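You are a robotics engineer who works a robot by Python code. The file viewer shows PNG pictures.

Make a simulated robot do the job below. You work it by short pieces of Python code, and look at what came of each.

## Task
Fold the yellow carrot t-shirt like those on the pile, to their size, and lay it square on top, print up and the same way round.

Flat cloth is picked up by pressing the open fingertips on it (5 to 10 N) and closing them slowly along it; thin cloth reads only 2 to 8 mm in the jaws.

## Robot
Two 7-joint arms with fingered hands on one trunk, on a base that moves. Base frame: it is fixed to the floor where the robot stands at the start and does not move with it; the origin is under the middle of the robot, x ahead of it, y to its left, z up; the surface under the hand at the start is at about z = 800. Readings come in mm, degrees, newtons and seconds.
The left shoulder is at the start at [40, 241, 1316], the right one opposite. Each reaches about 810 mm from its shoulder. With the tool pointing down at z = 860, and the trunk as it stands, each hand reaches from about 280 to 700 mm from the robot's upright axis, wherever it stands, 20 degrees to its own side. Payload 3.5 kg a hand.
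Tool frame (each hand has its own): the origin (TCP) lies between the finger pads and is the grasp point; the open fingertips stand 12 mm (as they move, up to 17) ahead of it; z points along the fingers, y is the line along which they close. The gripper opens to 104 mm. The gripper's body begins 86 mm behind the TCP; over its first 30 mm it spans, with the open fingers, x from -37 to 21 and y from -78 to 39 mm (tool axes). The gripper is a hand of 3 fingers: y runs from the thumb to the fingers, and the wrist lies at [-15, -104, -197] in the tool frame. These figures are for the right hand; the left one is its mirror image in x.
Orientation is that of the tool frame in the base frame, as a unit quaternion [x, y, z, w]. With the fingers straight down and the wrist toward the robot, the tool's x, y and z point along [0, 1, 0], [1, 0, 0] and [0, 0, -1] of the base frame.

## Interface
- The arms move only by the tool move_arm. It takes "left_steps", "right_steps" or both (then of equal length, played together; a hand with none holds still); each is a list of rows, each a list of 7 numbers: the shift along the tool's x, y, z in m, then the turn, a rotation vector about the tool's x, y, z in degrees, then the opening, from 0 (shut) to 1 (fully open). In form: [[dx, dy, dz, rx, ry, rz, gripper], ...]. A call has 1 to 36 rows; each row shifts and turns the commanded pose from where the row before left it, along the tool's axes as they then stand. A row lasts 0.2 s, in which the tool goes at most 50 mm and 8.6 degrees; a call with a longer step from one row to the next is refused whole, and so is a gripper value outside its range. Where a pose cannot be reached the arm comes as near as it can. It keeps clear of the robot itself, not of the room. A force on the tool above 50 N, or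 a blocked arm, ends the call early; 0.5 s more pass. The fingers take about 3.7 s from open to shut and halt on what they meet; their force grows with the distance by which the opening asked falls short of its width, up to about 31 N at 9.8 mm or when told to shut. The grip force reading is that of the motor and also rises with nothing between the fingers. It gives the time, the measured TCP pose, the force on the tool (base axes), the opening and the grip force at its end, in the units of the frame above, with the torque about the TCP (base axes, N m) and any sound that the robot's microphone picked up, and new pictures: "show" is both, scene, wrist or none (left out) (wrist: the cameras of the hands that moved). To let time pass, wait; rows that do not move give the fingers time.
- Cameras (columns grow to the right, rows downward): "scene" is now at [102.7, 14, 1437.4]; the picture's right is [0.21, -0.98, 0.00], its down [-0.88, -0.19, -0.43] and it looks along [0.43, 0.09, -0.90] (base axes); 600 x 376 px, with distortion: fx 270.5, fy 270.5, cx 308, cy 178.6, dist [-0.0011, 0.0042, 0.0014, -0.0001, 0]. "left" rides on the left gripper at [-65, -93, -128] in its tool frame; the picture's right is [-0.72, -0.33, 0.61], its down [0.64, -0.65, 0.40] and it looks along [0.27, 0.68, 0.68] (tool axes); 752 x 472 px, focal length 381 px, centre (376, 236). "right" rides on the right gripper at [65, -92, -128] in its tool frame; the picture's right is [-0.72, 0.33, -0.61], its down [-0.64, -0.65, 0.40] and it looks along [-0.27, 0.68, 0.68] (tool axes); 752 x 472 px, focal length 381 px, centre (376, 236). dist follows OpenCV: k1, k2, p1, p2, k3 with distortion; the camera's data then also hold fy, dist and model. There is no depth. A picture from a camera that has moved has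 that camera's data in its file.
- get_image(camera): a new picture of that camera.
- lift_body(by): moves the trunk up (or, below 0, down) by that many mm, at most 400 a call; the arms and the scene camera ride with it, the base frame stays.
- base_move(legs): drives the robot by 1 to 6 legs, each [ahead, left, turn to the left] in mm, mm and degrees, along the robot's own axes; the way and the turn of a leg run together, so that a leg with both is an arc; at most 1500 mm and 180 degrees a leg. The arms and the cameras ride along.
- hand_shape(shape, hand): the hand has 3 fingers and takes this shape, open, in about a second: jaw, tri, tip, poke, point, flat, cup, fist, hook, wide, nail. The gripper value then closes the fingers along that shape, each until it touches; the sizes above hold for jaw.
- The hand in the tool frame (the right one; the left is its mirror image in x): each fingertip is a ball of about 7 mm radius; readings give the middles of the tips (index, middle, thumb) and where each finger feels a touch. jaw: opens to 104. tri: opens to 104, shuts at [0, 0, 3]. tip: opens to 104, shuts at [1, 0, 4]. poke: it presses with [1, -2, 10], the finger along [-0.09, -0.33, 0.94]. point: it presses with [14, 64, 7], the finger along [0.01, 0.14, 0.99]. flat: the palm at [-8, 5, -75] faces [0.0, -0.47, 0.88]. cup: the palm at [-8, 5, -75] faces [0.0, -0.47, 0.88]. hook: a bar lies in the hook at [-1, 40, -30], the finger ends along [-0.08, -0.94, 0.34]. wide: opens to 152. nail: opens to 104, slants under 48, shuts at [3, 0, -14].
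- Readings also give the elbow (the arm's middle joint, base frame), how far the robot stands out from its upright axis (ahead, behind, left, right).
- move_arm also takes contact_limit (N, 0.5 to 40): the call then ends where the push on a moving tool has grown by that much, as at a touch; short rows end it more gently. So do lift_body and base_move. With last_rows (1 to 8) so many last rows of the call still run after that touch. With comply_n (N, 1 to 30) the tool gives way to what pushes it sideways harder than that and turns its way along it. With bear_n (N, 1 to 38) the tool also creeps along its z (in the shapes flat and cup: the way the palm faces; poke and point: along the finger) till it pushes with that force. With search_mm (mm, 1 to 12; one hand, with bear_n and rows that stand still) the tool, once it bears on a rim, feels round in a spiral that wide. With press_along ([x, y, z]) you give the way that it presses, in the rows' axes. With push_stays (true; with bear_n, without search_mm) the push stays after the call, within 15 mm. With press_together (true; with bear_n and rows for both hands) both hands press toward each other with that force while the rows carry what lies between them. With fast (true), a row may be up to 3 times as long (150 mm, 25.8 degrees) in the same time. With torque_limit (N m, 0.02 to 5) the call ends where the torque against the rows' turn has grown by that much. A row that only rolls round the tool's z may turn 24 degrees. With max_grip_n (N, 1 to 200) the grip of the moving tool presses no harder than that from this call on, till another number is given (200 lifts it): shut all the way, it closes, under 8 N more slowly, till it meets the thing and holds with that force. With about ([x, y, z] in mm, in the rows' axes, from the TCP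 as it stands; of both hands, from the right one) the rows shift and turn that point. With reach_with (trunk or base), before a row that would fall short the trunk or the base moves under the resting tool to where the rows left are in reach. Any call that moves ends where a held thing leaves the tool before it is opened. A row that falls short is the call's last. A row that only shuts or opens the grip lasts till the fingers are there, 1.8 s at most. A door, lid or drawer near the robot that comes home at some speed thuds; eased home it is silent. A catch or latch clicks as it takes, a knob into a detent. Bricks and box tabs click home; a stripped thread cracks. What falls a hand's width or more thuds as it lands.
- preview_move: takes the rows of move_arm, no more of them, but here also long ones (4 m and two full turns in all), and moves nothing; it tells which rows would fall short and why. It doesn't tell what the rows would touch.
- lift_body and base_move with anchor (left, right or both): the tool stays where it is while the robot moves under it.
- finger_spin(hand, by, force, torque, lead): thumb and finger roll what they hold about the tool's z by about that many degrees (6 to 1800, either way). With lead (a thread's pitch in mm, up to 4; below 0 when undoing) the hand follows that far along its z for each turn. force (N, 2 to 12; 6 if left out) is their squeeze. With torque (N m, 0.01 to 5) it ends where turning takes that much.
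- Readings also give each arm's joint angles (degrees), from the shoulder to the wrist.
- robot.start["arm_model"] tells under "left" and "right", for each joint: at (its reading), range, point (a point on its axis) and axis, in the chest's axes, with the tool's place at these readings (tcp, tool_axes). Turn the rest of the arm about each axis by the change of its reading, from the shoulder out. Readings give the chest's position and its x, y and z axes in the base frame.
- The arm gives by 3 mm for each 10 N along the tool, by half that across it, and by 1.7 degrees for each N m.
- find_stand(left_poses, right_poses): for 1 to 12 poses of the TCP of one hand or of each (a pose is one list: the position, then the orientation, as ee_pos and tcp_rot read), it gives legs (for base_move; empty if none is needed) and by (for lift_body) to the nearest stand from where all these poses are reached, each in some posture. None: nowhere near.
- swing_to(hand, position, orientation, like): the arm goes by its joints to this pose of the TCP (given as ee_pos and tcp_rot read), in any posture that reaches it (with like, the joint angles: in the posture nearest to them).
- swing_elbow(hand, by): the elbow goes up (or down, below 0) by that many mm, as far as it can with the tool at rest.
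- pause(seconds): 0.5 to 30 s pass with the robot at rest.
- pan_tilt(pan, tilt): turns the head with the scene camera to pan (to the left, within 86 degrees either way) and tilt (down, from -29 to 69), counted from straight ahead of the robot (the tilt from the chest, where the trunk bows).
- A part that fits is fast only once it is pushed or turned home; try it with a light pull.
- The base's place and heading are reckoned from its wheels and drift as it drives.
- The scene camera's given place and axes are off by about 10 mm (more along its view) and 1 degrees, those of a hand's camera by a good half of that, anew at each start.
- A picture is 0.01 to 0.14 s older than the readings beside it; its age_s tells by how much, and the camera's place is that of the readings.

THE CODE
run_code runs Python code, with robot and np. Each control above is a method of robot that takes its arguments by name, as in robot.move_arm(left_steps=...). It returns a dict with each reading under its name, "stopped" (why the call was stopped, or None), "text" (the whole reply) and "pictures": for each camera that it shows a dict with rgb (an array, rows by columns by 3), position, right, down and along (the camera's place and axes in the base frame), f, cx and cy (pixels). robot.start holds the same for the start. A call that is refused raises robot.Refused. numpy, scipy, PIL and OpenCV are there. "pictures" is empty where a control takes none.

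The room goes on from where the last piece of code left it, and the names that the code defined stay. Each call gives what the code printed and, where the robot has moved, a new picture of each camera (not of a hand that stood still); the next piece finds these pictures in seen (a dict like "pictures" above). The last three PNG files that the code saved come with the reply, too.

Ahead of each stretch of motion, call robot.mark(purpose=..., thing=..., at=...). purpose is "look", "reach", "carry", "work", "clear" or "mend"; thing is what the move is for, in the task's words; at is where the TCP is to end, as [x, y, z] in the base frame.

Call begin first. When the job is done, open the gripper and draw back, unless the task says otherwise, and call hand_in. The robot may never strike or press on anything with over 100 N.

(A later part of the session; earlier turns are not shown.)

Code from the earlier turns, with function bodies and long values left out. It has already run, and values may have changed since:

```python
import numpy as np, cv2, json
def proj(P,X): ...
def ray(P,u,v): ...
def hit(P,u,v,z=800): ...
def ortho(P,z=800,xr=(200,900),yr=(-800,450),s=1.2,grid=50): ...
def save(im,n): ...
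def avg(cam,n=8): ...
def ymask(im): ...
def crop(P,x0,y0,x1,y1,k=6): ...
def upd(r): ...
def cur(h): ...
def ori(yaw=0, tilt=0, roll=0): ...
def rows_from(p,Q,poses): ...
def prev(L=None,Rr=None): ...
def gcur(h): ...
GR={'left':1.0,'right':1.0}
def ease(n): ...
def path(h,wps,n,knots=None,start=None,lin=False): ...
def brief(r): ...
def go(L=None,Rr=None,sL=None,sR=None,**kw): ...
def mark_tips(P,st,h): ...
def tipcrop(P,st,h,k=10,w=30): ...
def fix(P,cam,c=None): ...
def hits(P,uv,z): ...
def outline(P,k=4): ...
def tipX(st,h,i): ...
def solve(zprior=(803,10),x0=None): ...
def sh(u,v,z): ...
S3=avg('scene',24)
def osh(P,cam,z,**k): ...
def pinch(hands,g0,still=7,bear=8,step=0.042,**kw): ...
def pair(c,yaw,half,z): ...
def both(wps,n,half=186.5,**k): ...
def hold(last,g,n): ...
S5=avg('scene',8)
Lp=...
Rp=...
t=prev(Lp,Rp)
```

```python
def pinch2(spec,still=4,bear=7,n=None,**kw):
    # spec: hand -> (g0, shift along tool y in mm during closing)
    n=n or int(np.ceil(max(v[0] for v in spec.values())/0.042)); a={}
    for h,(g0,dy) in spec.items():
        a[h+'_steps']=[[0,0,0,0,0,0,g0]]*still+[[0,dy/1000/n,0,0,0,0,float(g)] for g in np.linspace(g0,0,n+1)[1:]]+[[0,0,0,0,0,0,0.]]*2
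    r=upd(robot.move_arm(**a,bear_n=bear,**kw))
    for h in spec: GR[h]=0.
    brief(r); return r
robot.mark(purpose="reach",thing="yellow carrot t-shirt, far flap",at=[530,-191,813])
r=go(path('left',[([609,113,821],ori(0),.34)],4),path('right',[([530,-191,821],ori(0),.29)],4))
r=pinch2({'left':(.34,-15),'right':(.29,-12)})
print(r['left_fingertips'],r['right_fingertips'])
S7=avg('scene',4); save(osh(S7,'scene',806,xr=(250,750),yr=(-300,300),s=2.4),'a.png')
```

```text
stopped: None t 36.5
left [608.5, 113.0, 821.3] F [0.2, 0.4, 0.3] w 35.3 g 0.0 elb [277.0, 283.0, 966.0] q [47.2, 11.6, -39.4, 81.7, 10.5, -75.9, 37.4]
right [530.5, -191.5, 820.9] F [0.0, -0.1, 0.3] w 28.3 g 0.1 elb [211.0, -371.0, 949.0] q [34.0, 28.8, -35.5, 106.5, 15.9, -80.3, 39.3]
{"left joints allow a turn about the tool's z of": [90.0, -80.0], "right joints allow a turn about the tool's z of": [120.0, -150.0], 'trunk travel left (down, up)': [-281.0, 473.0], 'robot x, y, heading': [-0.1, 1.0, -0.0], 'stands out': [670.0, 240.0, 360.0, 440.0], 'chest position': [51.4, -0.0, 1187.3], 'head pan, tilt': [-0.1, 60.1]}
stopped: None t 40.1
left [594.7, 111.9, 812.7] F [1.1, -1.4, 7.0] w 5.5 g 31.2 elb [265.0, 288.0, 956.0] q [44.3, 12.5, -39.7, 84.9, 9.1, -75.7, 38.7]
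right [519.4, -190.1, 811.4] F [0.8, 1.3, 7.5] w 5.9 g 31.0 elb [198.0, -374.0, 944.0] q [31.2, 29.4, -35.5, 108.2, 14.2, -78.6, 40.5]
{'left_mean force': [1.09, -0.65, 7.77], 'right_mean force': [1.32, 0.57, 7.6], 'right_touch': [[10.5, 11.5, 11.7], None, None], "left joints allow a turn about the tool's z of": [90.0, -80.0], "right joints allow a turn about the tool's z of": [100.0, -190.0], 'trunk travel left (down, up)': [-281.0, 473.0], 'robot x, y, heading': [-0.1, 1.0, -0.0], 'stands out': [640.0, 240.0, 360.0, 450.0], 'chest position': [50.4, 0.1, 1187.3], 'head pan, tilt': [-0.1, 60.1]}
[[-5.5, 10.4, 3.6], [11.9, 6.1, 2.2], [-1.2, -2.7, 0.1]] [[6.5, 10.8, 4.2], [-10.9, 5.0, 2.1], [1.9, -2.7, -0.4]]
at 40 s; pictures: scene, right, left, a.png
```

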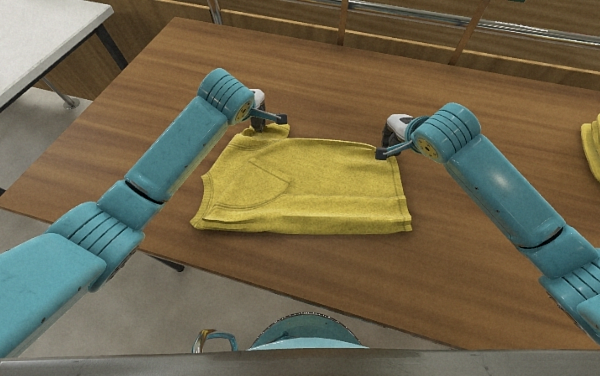

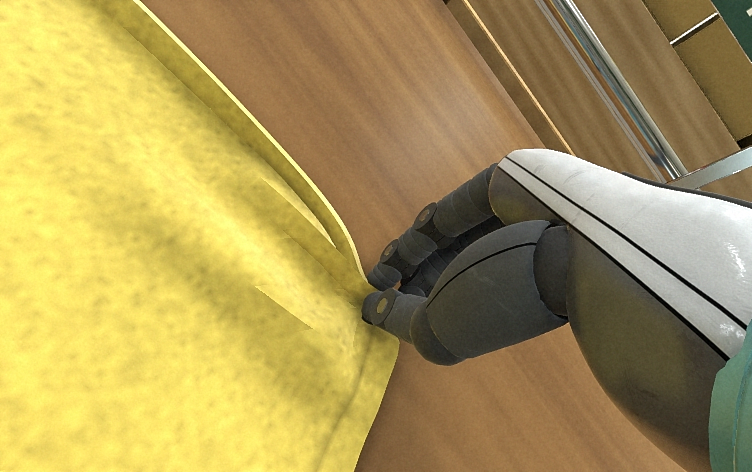

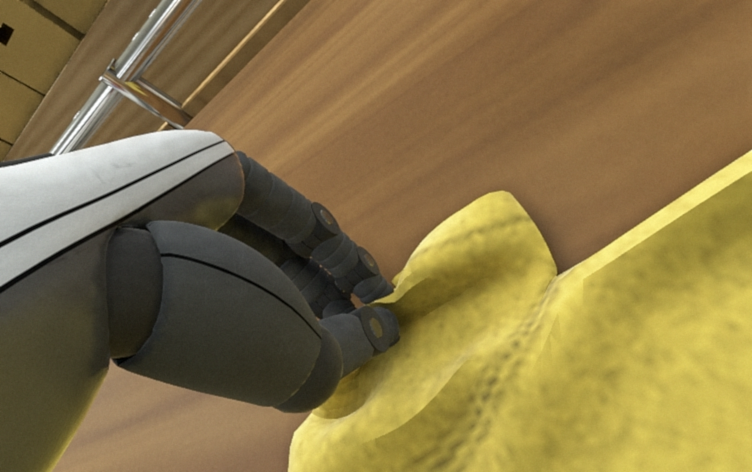

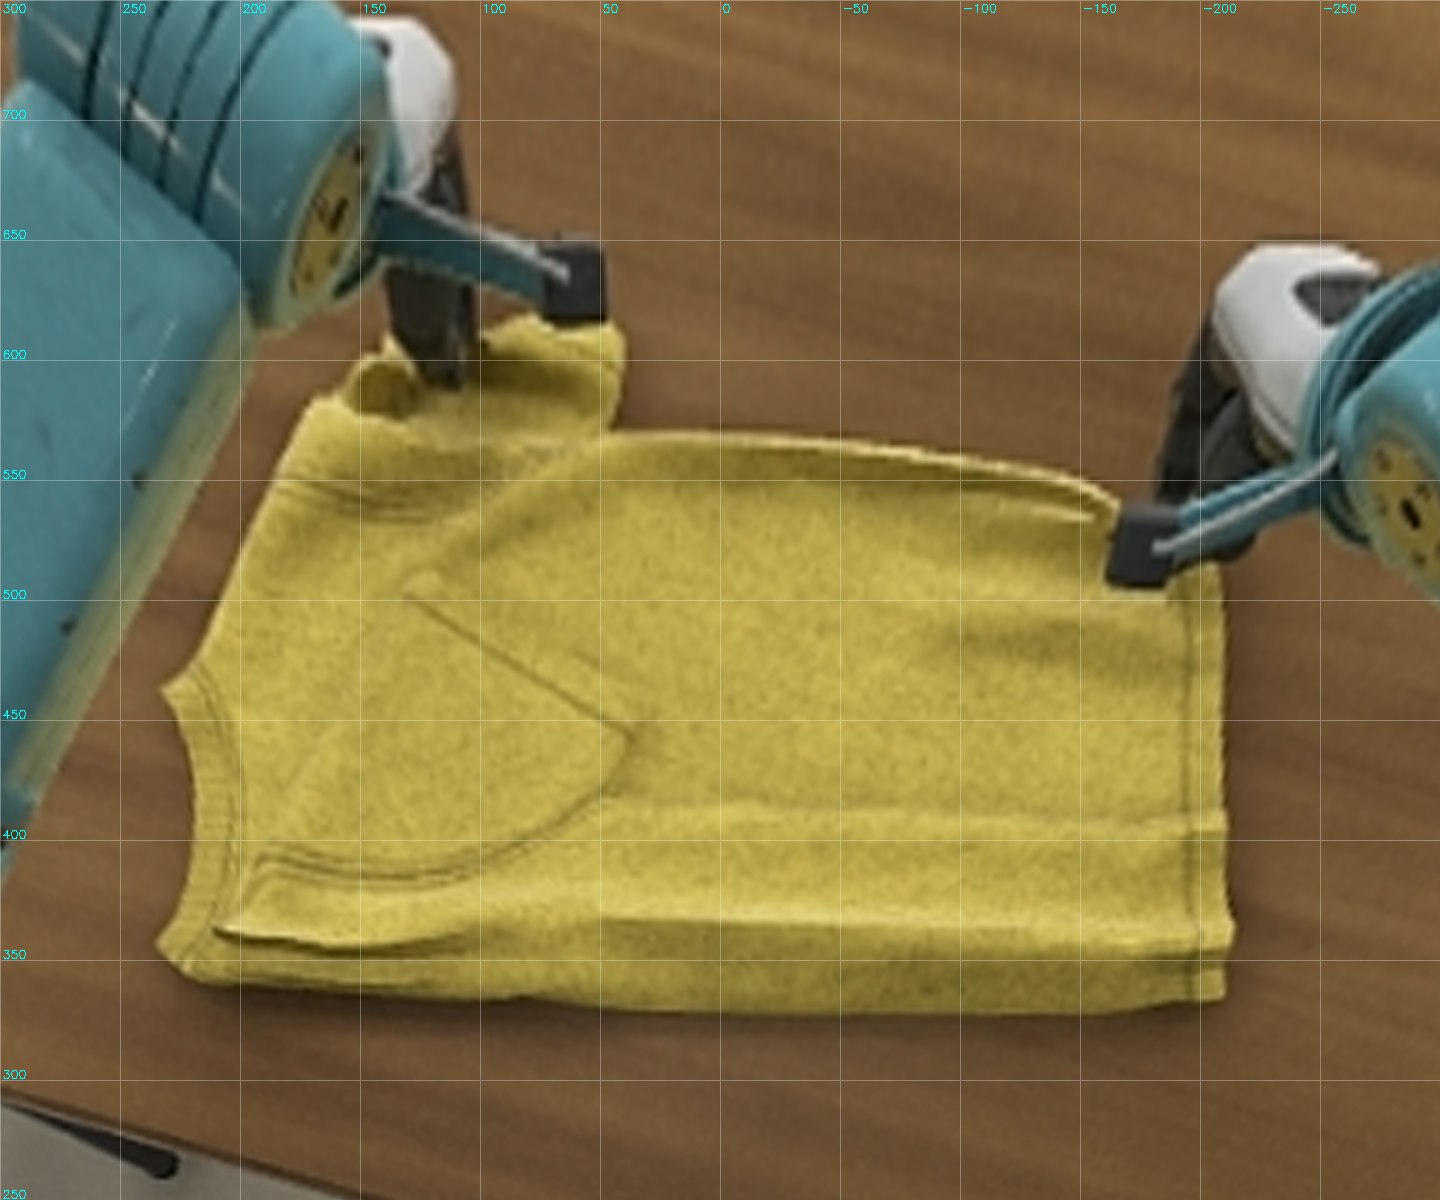

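```python
def pressed(h,d=4):
    p,Q=cur(h); return p+Q.apply([0,0,d]),Q
sL,sR=pressed('left'),pressed('right')
kn=[0,.25,.5,.78,1]
Lp=path('left',[([570,112,868],ori(0,4),0),([515,112,898],ori(0,10),0),([450,112,872],ori(0,17),0),([418,112,842],ori(0,20),0)],16,knots=kn,start=sL)
Rp=path('right',[([514,-191,838],ori(0,4),0),([496,-191,853],ori(0,10),0),([470,-191,848],ori(0,17),0),([455,-191,834],ori(0,20),0)],16,knots=kn,start=sR)
t=prev(Lp,Rp); print(t['text'][:300])
if 'every row' in t['text']:
    robot.mark(purpose="work",thing="yellow carrot t-shirt, far flap",at=[455,-191,834])
    r=go(Lp,Rp,sL,sR)
    S8=avg('scene',4); save(osh(S8,'scene',808,xr=(250,650),yr=(-300,300),s=2.4),'a.png')
```

```text
every row is in reach
left fingertips at the last pose, as now bent (base frame): [[428.0, 108.0, 839.0], [424.0, 125.0, 839.0], [414.0, 112.0, 838.0]]
right fingertips at the last pose, as now bent (base frame): [[466.0, -186.0, 829.0], [461.0, -203.0, 830.0], [452.0, -190.0, 829.0]]
stopped: None t 43.8
left [417.2, 113.3, 843.2] F [0.3, -0.1, 0.4] w 1.1 g 30.6 elb [127.0, 364.0, 914.0] q [16.2, 28.4, -52.4, 132.7, -23.7, -83.0, 57.0]
right [454.3, -192.2, 833.1] F [-0.6, 0.3, 0.5] w 2.1 g 31.0 elb [103.0, -409.0, 935.0] q [10.1, 37.0, -35.4, 129.8, -11.4, -68.5, 52.8]
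{"left joints allow a turn about the tool's z of": [320.0, -60.0], "right joints allow a turn about the tool's z of": [80.0, -300.0], 'trunk travel left (down, up)': [-281.0, 473.0], 'robot x, y, heading': [-0.1, 1.0, -0.0], 'stands out': [490.0, 240.0, 440.0, 480.0], 'chest position': [51.4, 0.0, 1187.4], 'head pan, tilt': [-0.1, 60.1]}
at 44 s; pictures: scene, right, left, a.png
```

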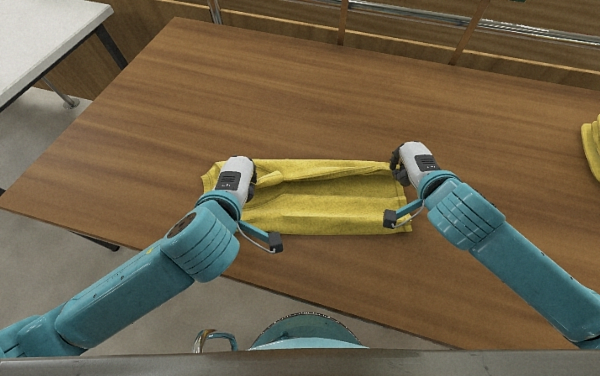

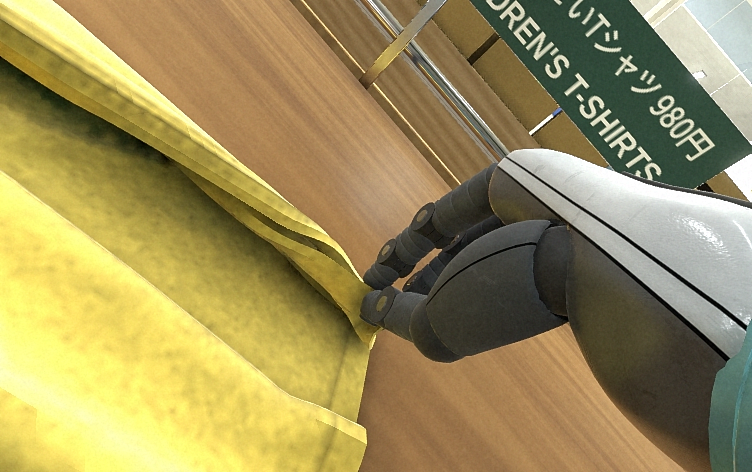

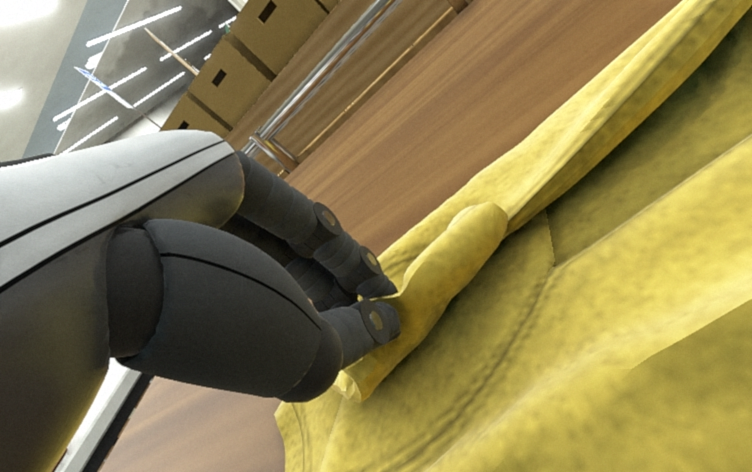

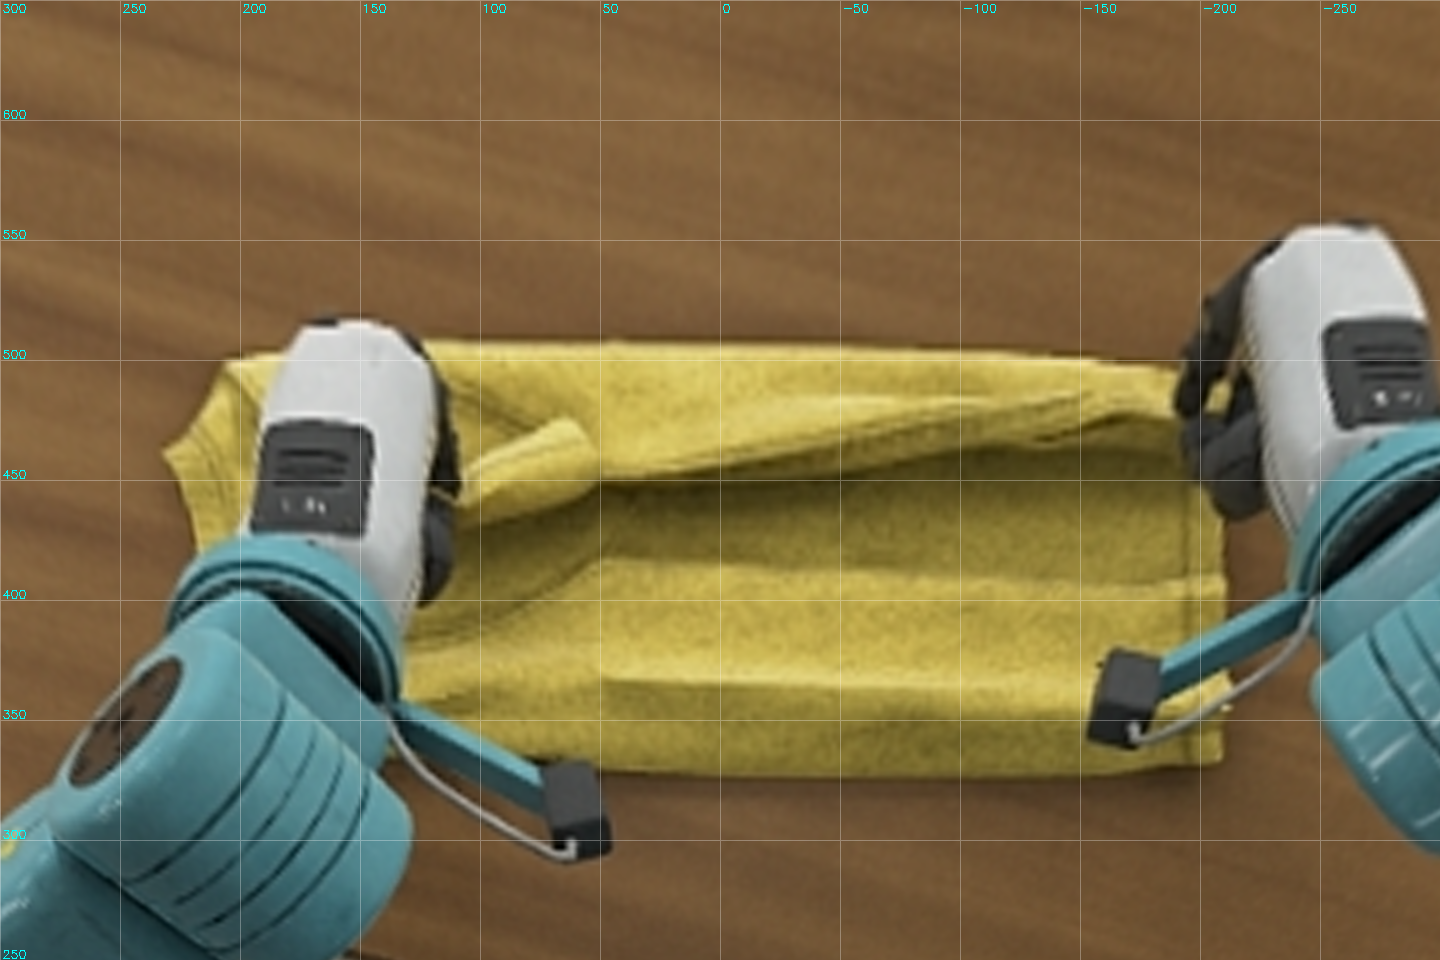

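```python
Lp=path('left',[([408,112,829],ori(0,20),0)],3); Rp=path('right',[([455,-191,821],ori(0,20),0)],3)
Lp+=hold(Lp[-1],.2,1); Rp+=hold(Rp[-1],.2,1)
r=go(Lp,Rp)
kn=[0,.3,.62,1]
Lp=path('left',[([396,110,830],ori(0,0),.28),([360,108,831],ori(0,-12),.28),([362,135,885],ori(0,-14),.3)],14,knots=kn)
Rp=path('right',[([444,-189,824],ori(0,0),.28),([412,-187,826],ori(0,-12),.28),([400,-215,885],ori(0,-14),.3)],14,knots=kn)
t=prev(Lp,Rp); print(t['text'][:300])
if 'every row' in t['text']:
    robot.mark(purpose="clear",thing="yellow carrot t-shirt, far flap",at=[400,-215,885])
    r=go(Lp,Rp)
    S8=avg('scene',4); save(osh(S8,'scene',808,xr=(250,650),yr=(-300,300),s=2.4),'a.png')
```

```text
stopped: None t 46.3
left [407.8, 112.3, 828.6] F [0.1, 0.2, 0.5] w 21.9 g 0.0 elb [113.0, 367.0, 912.0] q [13.4, 29.1, -53.8, 131.7, -27.8, -80.3, 59.3]
right [455.3, -191.0, 821.7] F [-0.9, 0.0, 0.2] w 22.0 g 0.1 elb [100.0, -409.0, 933.0] q [9.4, 37.1, -36.7, 128.0, -14.4, -65.9, 54.9]
{"left joints allow a turn about the tool's z of": [320.0, -60.0], "right joints allow a turn about the tool's z of": [70.0, -300.0], 'trunk travel left (down, up)': [-281.0, 473.0], 'robot x, y, heading': [-0.1, 1.0, -0.0], 'stands out': [500.0, 240.0, 440.0, 480.0], 'chest position': [51.6, -0.1, 1186.7], 'head pan, tilt': [-0.1, 60.1]}
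every row is in reach
left fingertips at the last pose, as now bent (base frame): [[379.0, 129.0, 877.0], [379.0, 146.0, 877.0], [343.0, 135.0, 887.0]]
right fingertips at the last pose, as now bent (base frame): [[416.0, -209.0, 877.0], [416.0, -226.0, 877.0], [381.0, -215.0, 887.0]]
stopped: None t 49.7
left [361.8, 135.4, 885.8] F [0.1, -0.2, -0.6] w 31.0 g 0.0 elb [223.9, 378.0, 962.0] q [38.6, 31.0, -46.9, 137.1, 29.5, -115.3, 63.2]
right [400.2, -214.4, 885.2] F [0.7, -0.3, 0.0] w 31.0 g 0.1 elb [188.0, -418.0, 968.0] q [30.8, 38.6, -28.8, 132.5, 34.5, -107.5, 47.1]
{"left joints allow a turn about the tool's z of": [250.0, -80.0], "right joints allow a turn about the tool's z of": [100.0, -230.0], 'trunk travel left (down, up)': [-281.0, 473.0], 'robot x, y, heading': [-0.1, 1.0, -0.0], 'stands out': [470.0, 240.0, 450.0, 490.0], 'chest position': [51.5, 0.0, 1187.2], 'head pan, tilt': [0.0, 60.1]}
at 50 s; pictures: scene, right, left, a.png
```

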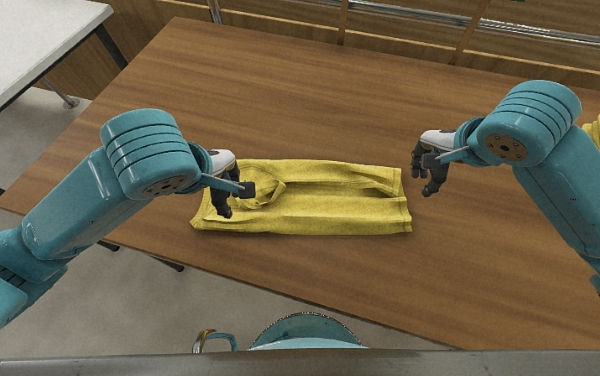

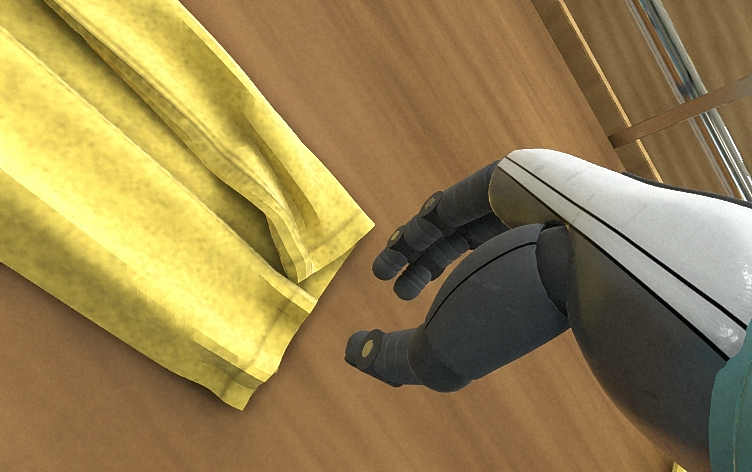

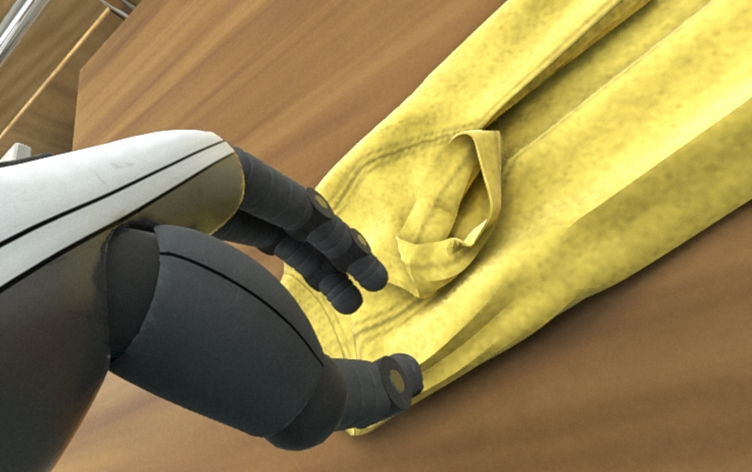

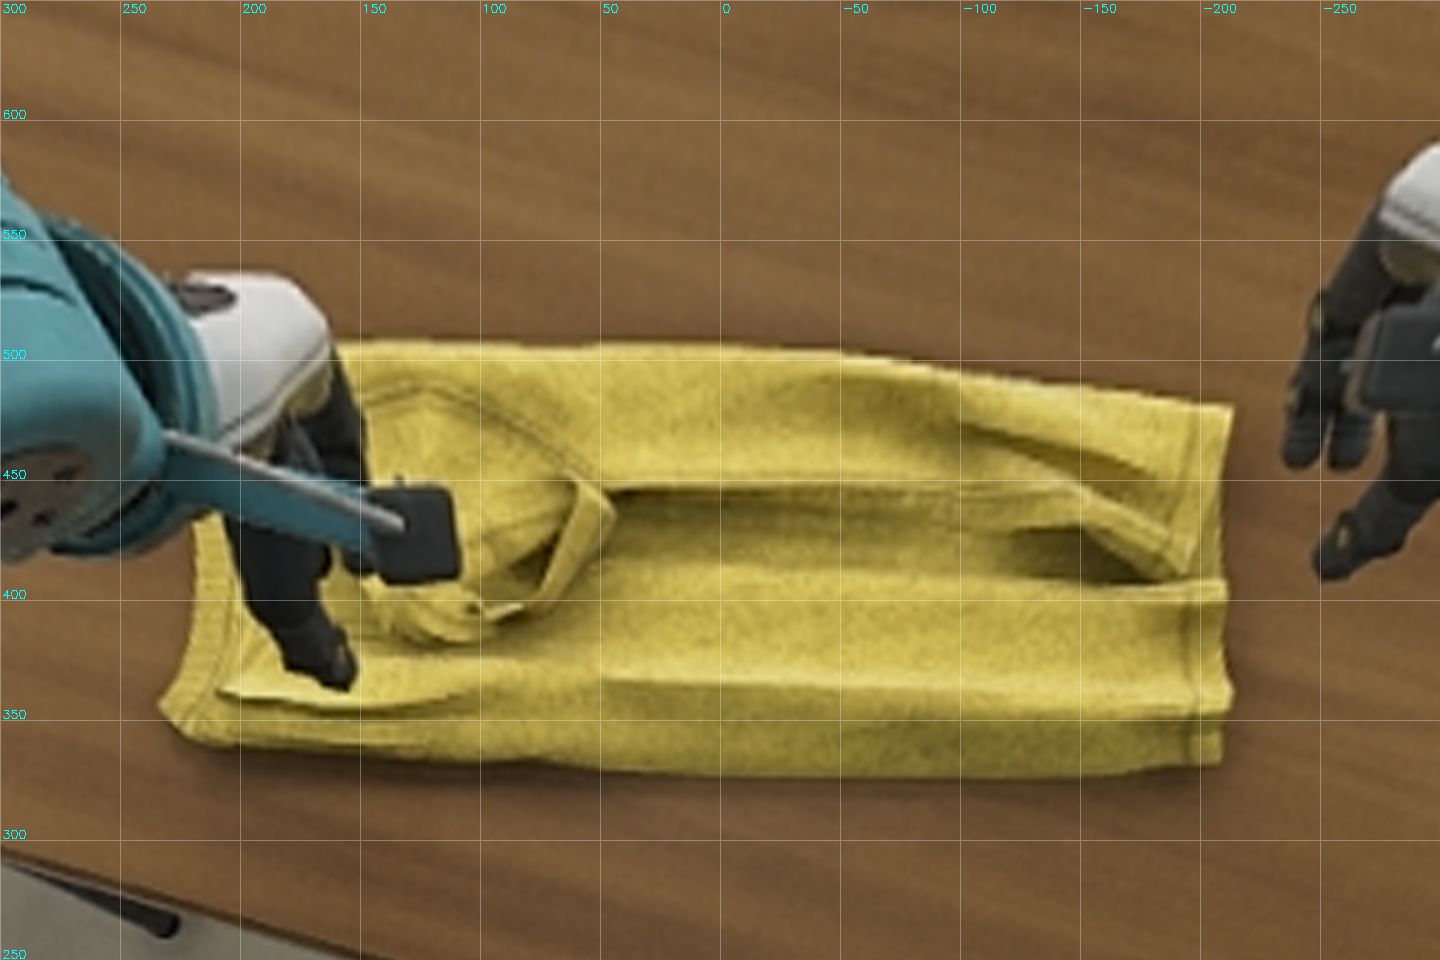

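```python
S8=avg('scene',12); F8=fix(S8,'scene'); F3=fix(S3,'scene')
print('near edge',hits(F8,np.array([[0,206],[120,243],[260,278],[400,327],[470,349.]]),800).round())
print('far edge',hits(F8,np.array([[175,17],[300,39],[450,64],[590,86.]]),800).round())
print('S3 corner, end',hits(F3,np.array([[435.5,11],[489,61],[510,80],[533,102.]]),800).round())
print('body',[hits(F8,np.array([[305,312.]]),z).round() for z in (900,800,700,600)])
save(crop(S8,150,240,450,376,5),'a.png')
robot.mark(purpose="look",thing="pile of t-shirts and the floor beside the table",at=[400,-214,885])
r=upd(robot.pan_tilt(pan=-72,tilt=38))
S9=avg('scene',8); save(crop(S9,0,0,600,376,3),'b.png')
```

```text
near edge [[ 397.  635.  800.]
 [ 316.  362.  800.]
 [ 248.   85.  800.]
 [ 167. -157.  800.]
 [ 135. -266.  800.]]
far edge [[1105.  444.  800.]
 [ 979.   15.  800.]
 [ 855. -434.  800.]
 [ 758. -802.  800.]]
S3 corner, end [[ 686. -993.  800.]
 [ 405. -910.  800.]
 [ 318. -886.  800.]
 [ 230. -858.  800.]]
body [array([[184.,   3., 900.]]), array([[191.,   3., 800.]]), array([[199.,   3., 700.]]), array([[206.,   3., 600.]])]
at 52 s; pictures: scene, a.png, b.png
```

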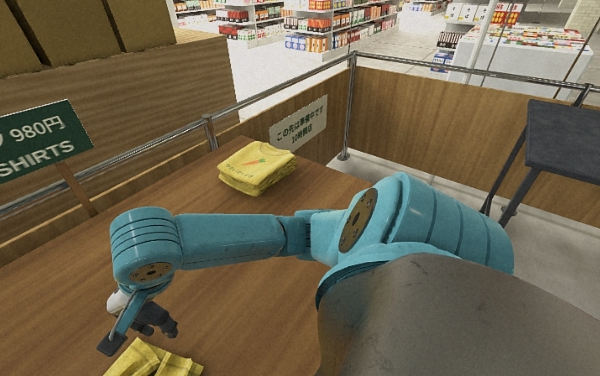

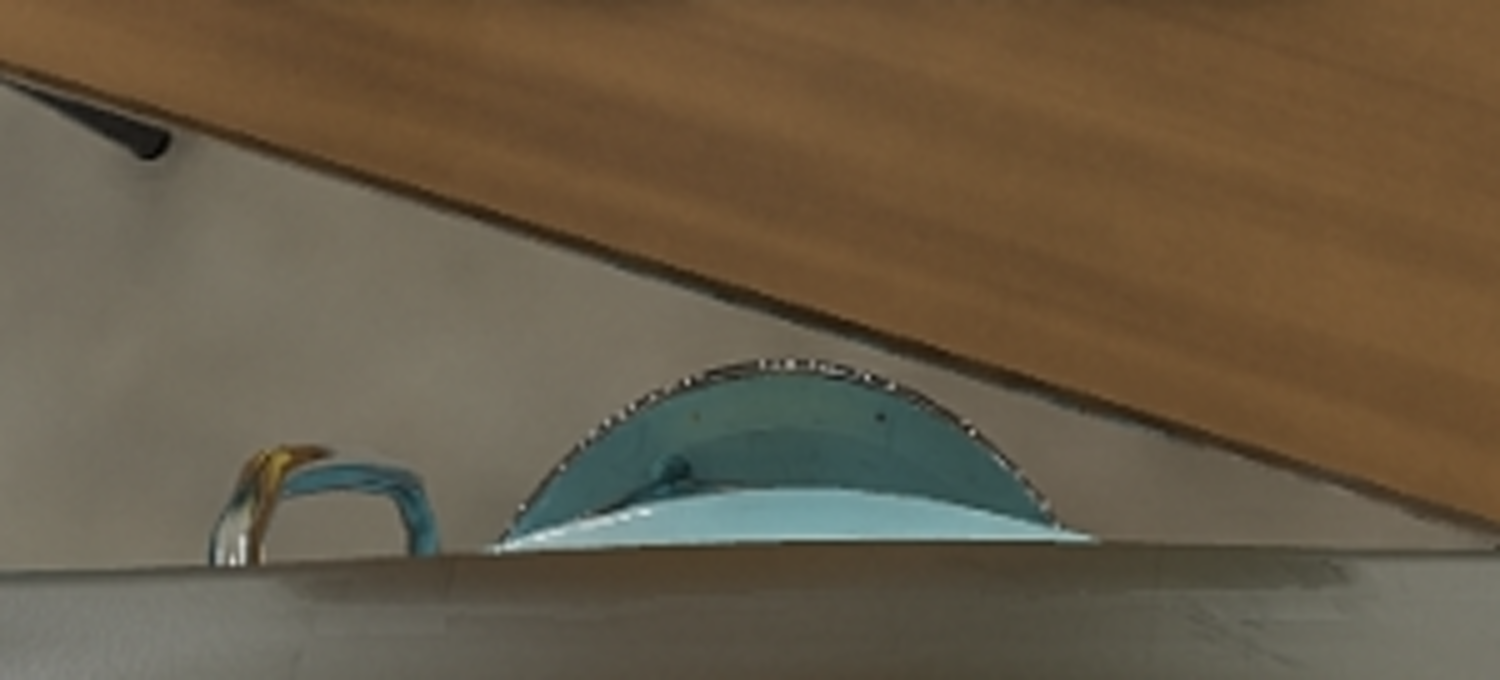

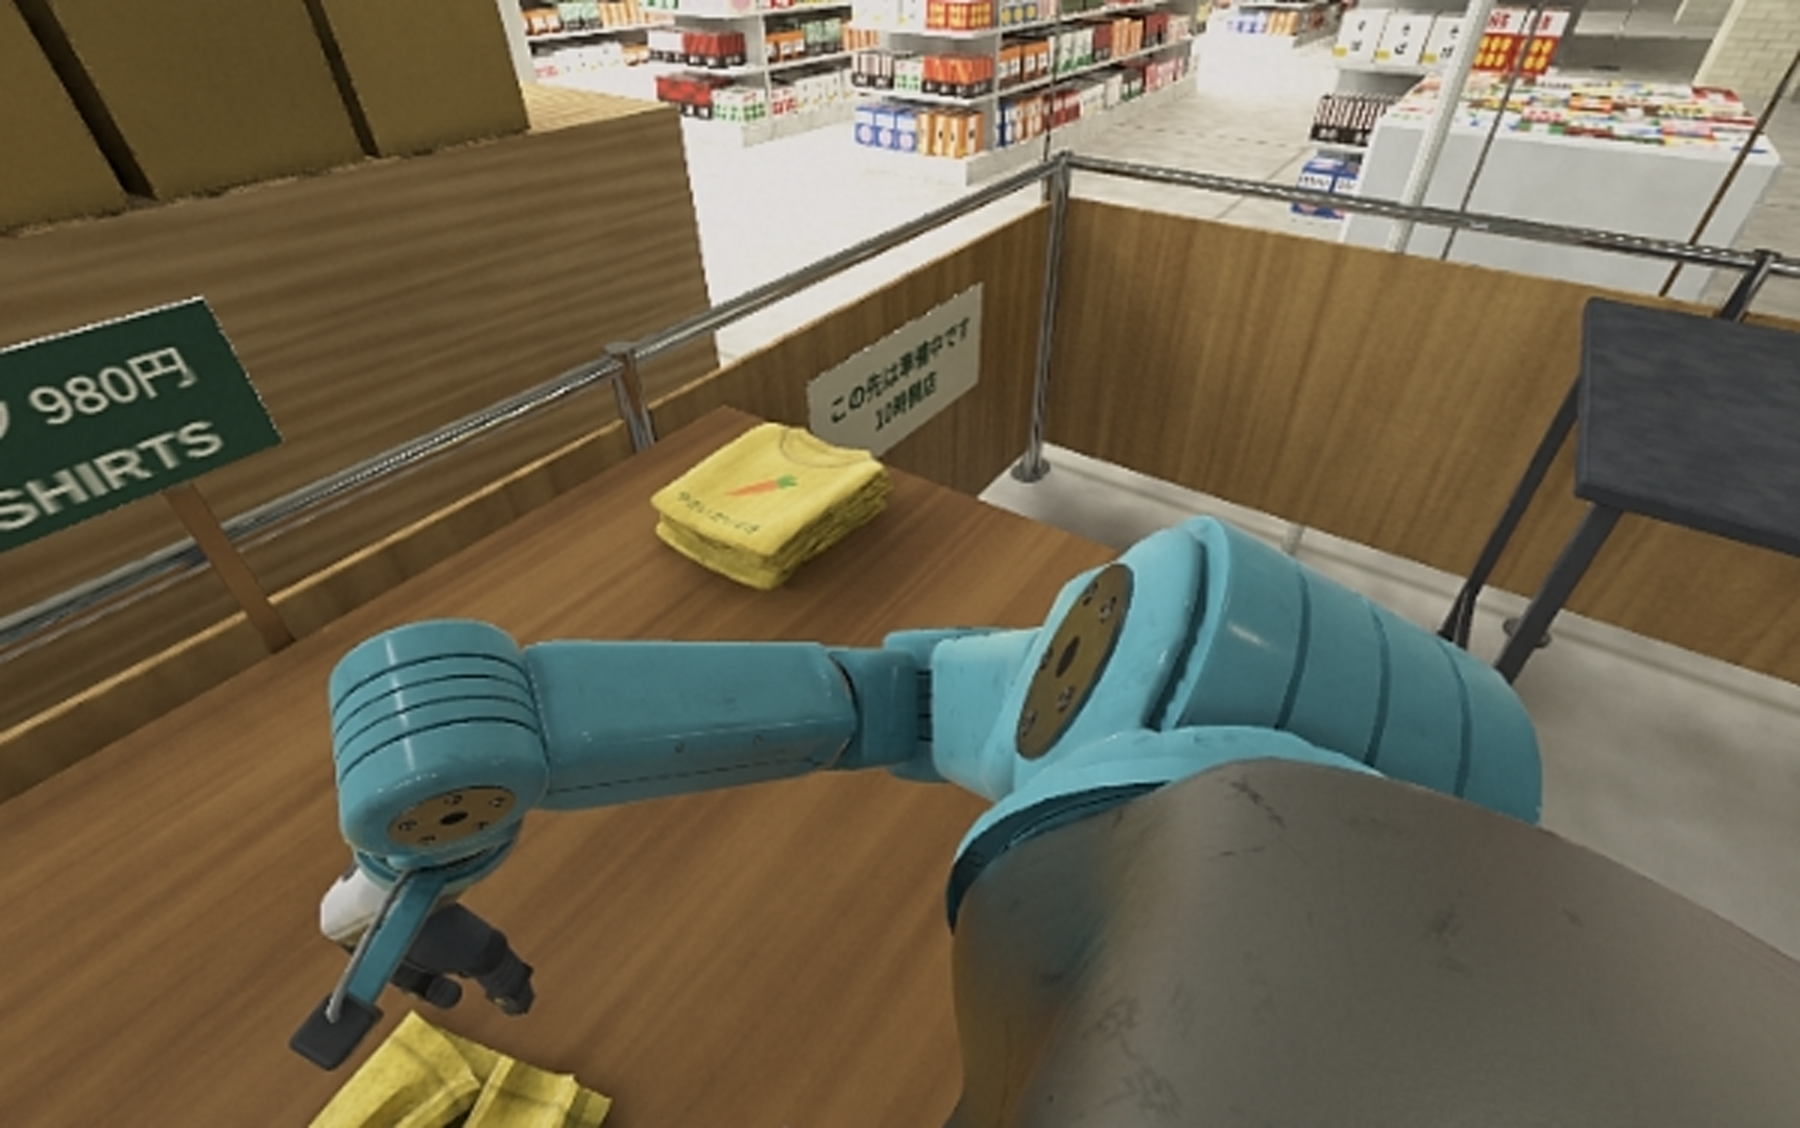

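```python
F9=fix(S9,'scene')
TA=np.radians(-16.2); TN=np.array([np.cos(TA),np.sin(TA)]); TT=np.array([-np.sin(TA),np.cos(TA)])
def tb(p): p=np.atleast_2d(p); return np.stack([p[:,:2]@TN,p[:,:2]@TT],1).round()
def h3(uv,z,F=F9,k=3): return hits(F,(np.array(uv,float)+.5)/k-.5,z)
print('near edge',tb(hits(F8,np.array([[150,253],[260,285],[350,314.5],[449,344.]]),800)))
print('far edge',tb(hits(F8,np.array([[175,17],[300,39],[450,64],[590,86.]]),800)))
print('table far-right corner, end',tb(h3([[725,405],[975,497],[1115,550]],800)))
print('posts',tb(h3([[1030,470],[1527,632]],0)))
print('fence top post',[tb(h3([[1060,160]],z)) for z in (800,850,900)])
print('stool corners',[(z,tb(h3([[1588,298],[1577,490],[1799,540]],z)).tolist()) for z in (600,700,750,900)])
print('stool leg',tb(h3([[1450,640],[1505,680]],0)))
print('sign post',tb(h3([[280,650]],800)), 'sign corner',[tb(h3([[282,442]],z)) for z in (950,1000,1050)])
print('pile top',tb(h3([[652,500],[765,553],[886,470],[770,424]],858)))
save(crop(S9,205,130,310,205,13),'a.png')
def ortho_t(P,z,nr,tr,s=2.,grid=50):
    Q=dict(P); M=np.array([[*TN,0],[*TT,0],[0,0,1.]])
    for k in('position','right','down','along'): Q[k]=M@P[k]
    return ortho(Q,z=z,xr=nr,yr=tr,s=s,grid=grid)
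save(np.hstack([ortho_t(F,858,(540,840),(-760,-420),2.4) for F in (F3,F9)]),'b.png')
save(ortho_t(F9,0,(-900,1200),(-2400,-300),0.5,200),'c.png')
```

```text
near edge [[ 201.  369.]
 [ 203.  147.]
 [ 200.  -19.]
 [ 201. -184.]]
far edge [[ 937.  735.]
 [ 936.  288.]
 [ 942. -179.]
 [ 951. -559.]]
table far-right corner, end [[ 937. -762.]
 [ 522. -761.]
 [ 341. -758.]]
posts [[ 1024. -1999.]
 [ -296. -2026.]]
fence top post [array([[ 1195., -2372.]]), array([[ 1099., -2163.]]), array([[ 1002., -1954.]])]
stool corners [(600, [[-163.0, -2630.0], [-157.0, -1591.0], [-439.0, -1618.0]]), (700, [[-124.0, -2288.0], [-119.0, -1388.0], [-364.0, -1411.0]]), (750, [[-104.0, -2117.0], [-100.0, -1286.0], [-326.0, -1307.0]]), (900, [[-46.0, -1605.0], [-43.0, -980.0], [-213.0, -997.0]])]
stool leg [[ -147. -1892.]
 [ -265. -1820.]]
sign post [[ 939. -177.]] sign corner [array([[1019., -280.]]), array([[ 908., -253.]]), array([[ 798., -225.]])]
pile top [[ 765. -491.]
 [ 602. -490.]
 [ 591. -678.]
 [ 771. -683.]]
at 52 s; pictures: a.png, b.png, c.png
```

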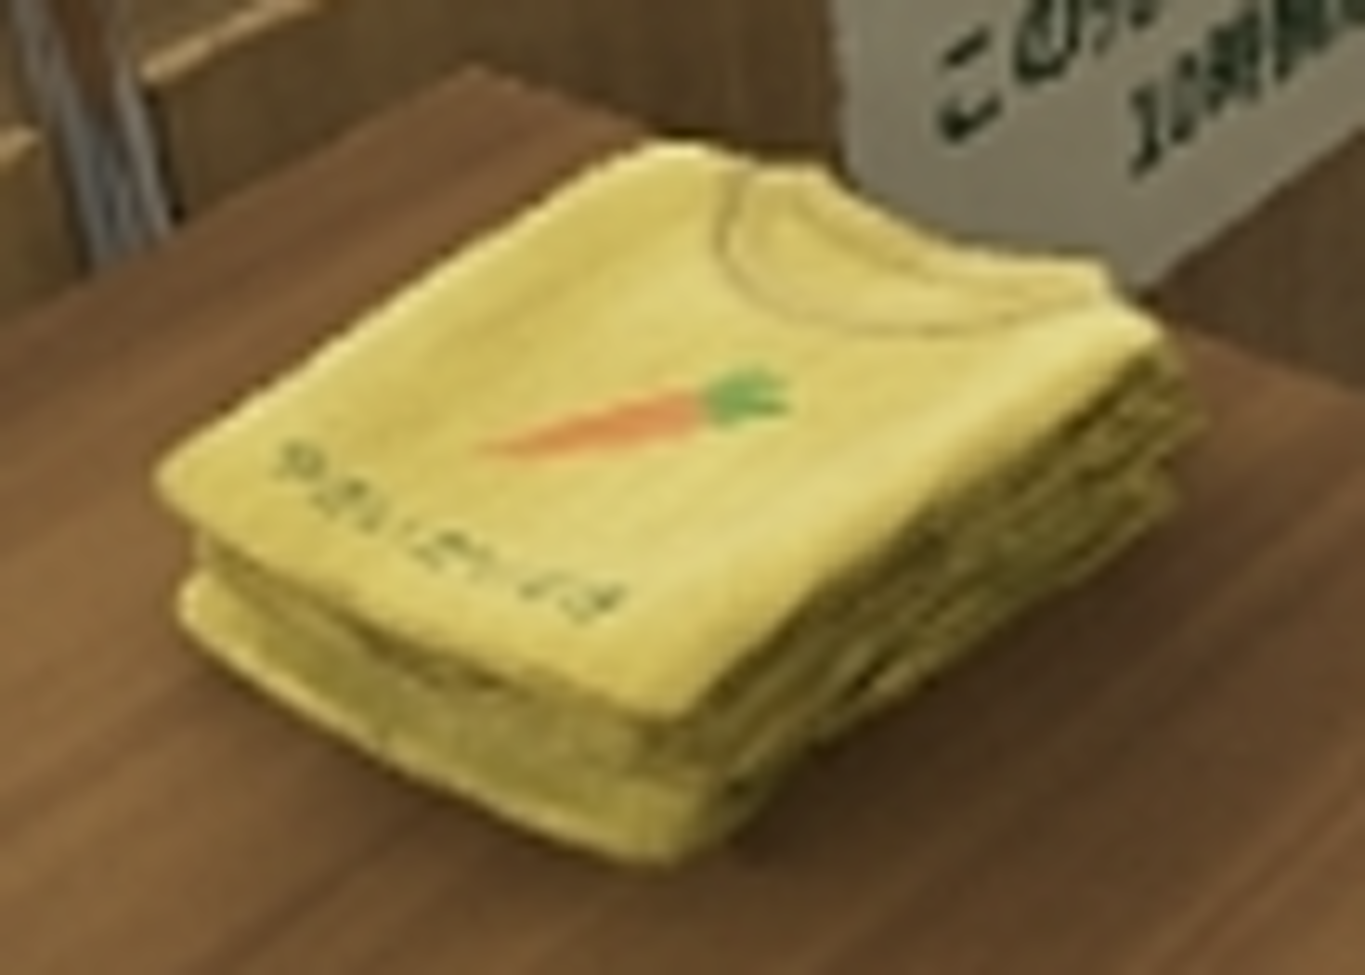

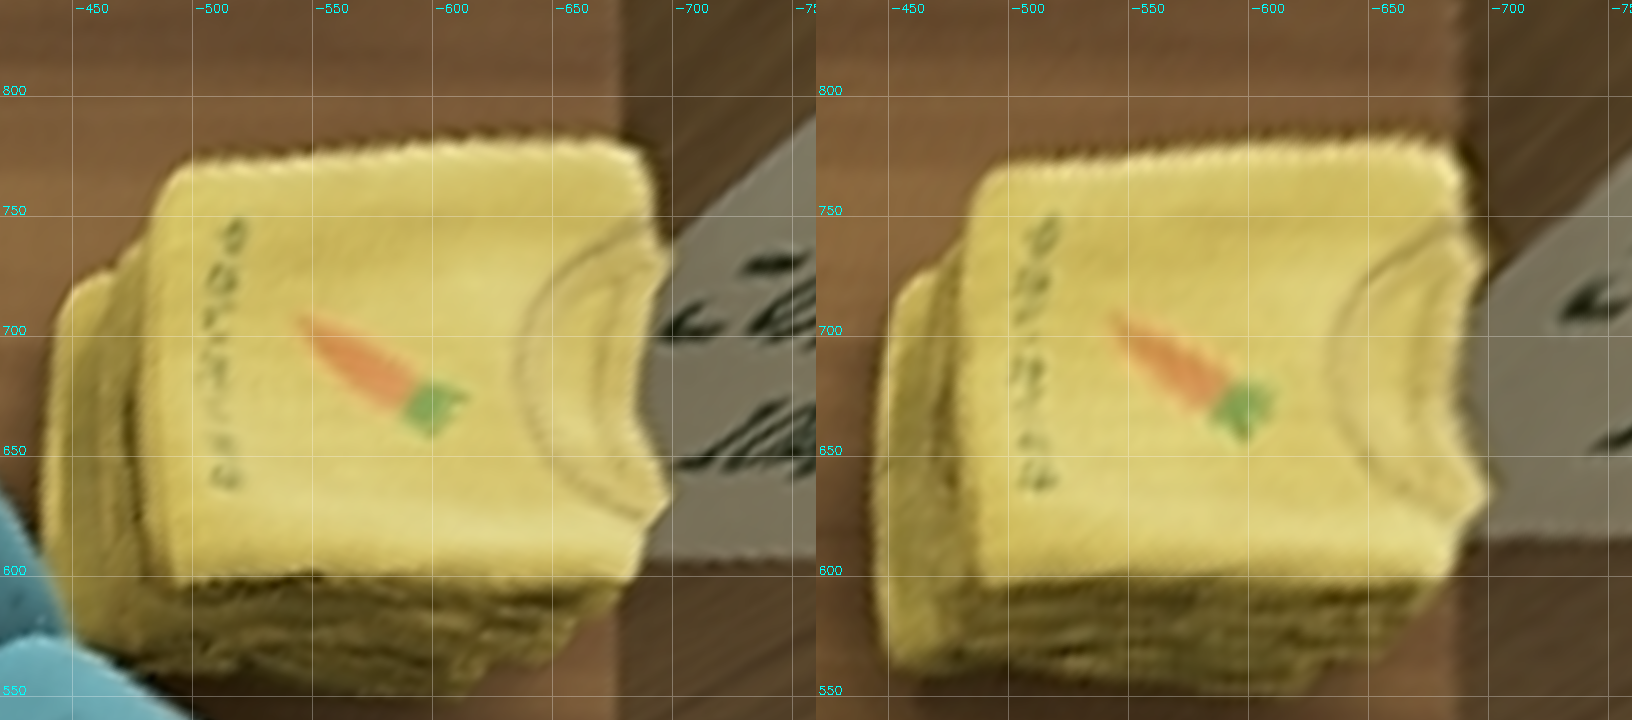

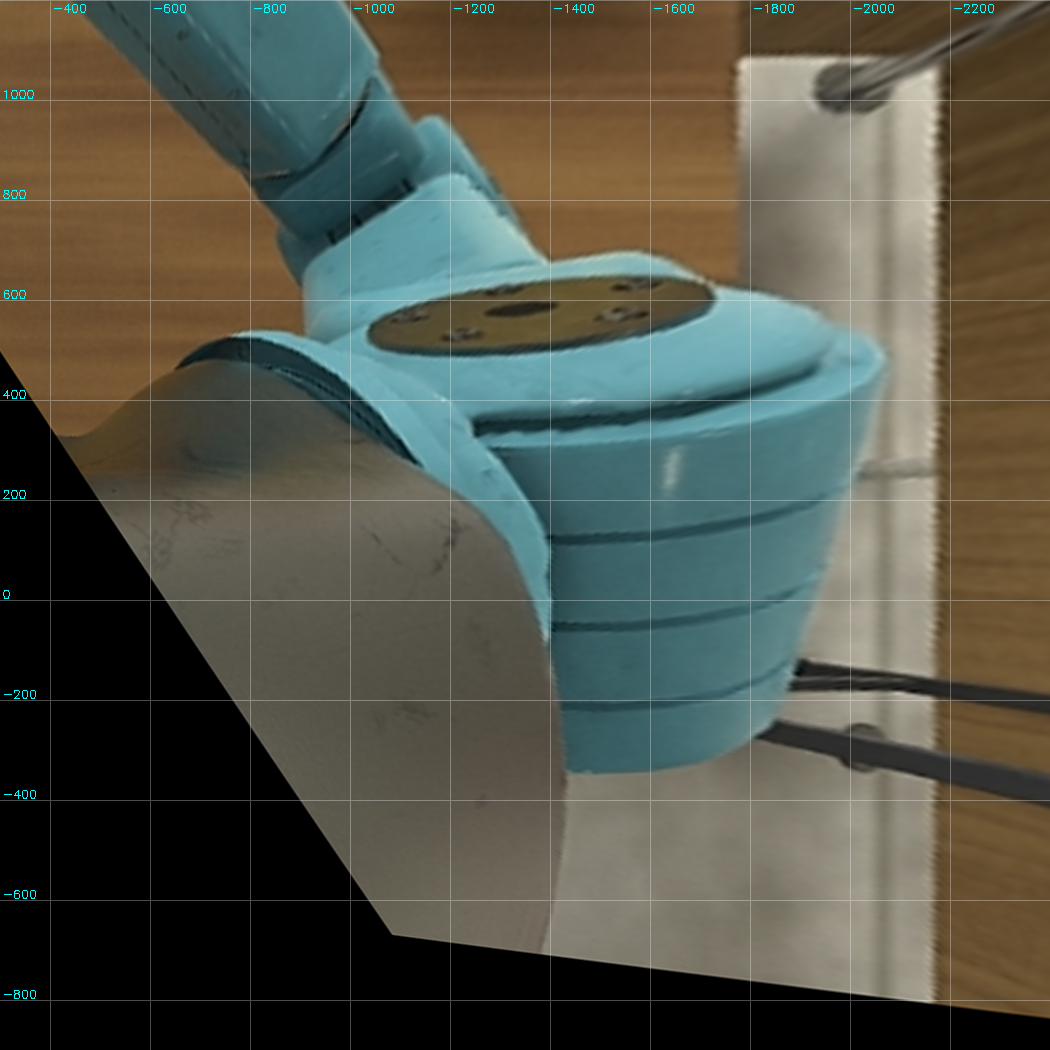

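```python
def short(t): return t['text'].split('\nleft fingertips')[0].split('\nright fingertips')[0][:700]
for (xl,xr,name) in ((450,368,'Lfar'),(368,450,'Lnear')):
  for yl,yr in ((-90,90),(-70,70)):
    for tl,tr in ((30,-20),(20,0)):
        Lp=[([xl,-100,900],ori(yl/2),.3),([xl,-195,840],ori(yl),.3),([xl,-195,815],ori(yl),0),([xl+4,-110,950],ori(yl),0),([xl+8,0,1005],ori(yl,tl/3),0),([xl+12,110,940],ori(yl,tl*.7),0),([xl+15,205,835],ori(yl,tl),0),([xl+15,245,835],ori(yl,0),.3)]
        Rp=[([xr,-230,900],ori(yr/2),.3),([xr,-195,840],ori(yr),.3),([xr,-195,815],ori(yr),0),([xr+4,-110,950],ori(yr),0),([xr+8,0,1005],ori(yr,tr/3),0),([xr+12,110,940],ori(yr,tr*.7),0),([xr+15,205,835],ori(yr,tr),0),([xr+15,245,835],ori(yr,0),.3)]
        print(name,yl,yr,tl,tr,short(prev(Lp,Rp)))
```

```text
Lfar -90 90 30 -20 every row is in reach
Lfar -90 90 20 0 every row is in reach
Lfar -70 70 30 -20 every row is in reach
Lfar -70 70 20 0 every row is in reach
Lnear -90 90 30 -20 right hand would fall short: row 7, 8 (row 7: joint 2 at its end (1 is at the shoulder); short by 42.0 mm and 2.0 degrees; the last pose is in reach with the trunk moved by -100.0 mm; with reach_with the robot looks for a place from which the rows are in reach)
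Lnear -90 90 20 0 right hand would fall short: row 8 (row 8: joint 2 at its end (1 is at the shoulder); short by 12.0 mm and 0.0 degrees; the last pose is in reach with the trunk moved by -100.0 mm; with reach_with the robot looks for a place from which the rows are in reach)
Lnear -70 70 30 -20 right hand would fall short: row 7, 8 (row 7: joint 2 at its end (1 is at the shoulder); short by 30.0 mm and 1.0 degrees; another posture of the arm reaches the last pose; with reach_with the robot looks for a place from which the rows are in reach)
Lnear -70 70 20 0 every row is in reach
at 52 s; pictures: scene
```

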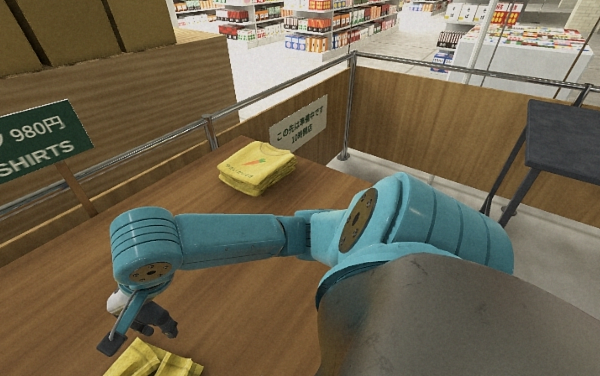

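```python
robot.mark(purpose="reach",thing="yellow carrot t-shirt, hem",at=[372,-186,845])
upd(robot.pan_tilt(pan=0,tilt=60))
kn=[0,.4,.75,1]
Lp=path('left',[([425,20,905],ori(-45,-5),.31),([452,-125,890],ori(-85,0),.31),([453,-186,845],ori(-90),.31)],18,knots=kn)
Rp=path('right',[([385,-205,890],ori(45,-5),.31),([373,-190,875],ori(85,0),.31),([372,-186,845],ori(90),.31)],18,knots=kn)
t=prev(Lp,Rp); print(t['text'][:600])
if 'every row' in t['text']:
    r=go(Lp,Rp)
    S10=avg('scene',6); save(osh(S10,'scene',808,xr=(250,650),yr=(-300,300),s=2.4),'a.png')
    L10=avg('left',3); R10=avg('right',3)
    save(np.hstack([osh(L10,'left',808,xr=(300,560),yr=(-300,-40),s=2.5),osh(R10,'right',808,xr=(300,560),yr=(-300,-40),s=2.5)]),'b.png')
```

```text
every row is in reach
left fingertips at the last pose, as now bent (base frame): [[446.0, -209.0, 840.0], [463.0, -208.0, 840.0], [452.0, -163.0, 842.0]]
right fingertips at the last pose, as now bent (base frame): [[366.0, -163.0, 841.0], [383.0, -164.0, 841.0], [372.0, -209.0, 842.0]]
stopped: None t 57.4
left [452.6, -186.3, 845.2] F [0.1, 0.5, -0.1] w 32.1 g 0.0 elb [336.0, 165.0, 1058.0] q [71.7, -9.2, -78.8, 60.6, 75.8, -56.2, -27.8]
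right [371.7, -186.3, 844.9] F [0.1, 0.1, 1.3] w 32.1 g 0.1 elb [171.0, -463.0, 1005.0] q [30.8, 50.7, -34.5, 117.6, 82.1, -75.6, -47.2]
{"left joints allow a turn about the tool's z of": [20.0, -90.0], "right joints allow a turn about the tool's z of": [140.0, -70.0], 'trunk travel left (down, up)': [-281.0, 473.0], 'robot x, y, heading': [-0.1, 1.0, -0.0], 'stands out': [520.0, 240.0, 300.0, 540.0], 'chest position': [51.5, -0.1, 1186.7], 'head pan, tilt': [0.0, 60.0]}
at 57 s; pictures: scene, right, left, a.png, b.png
```

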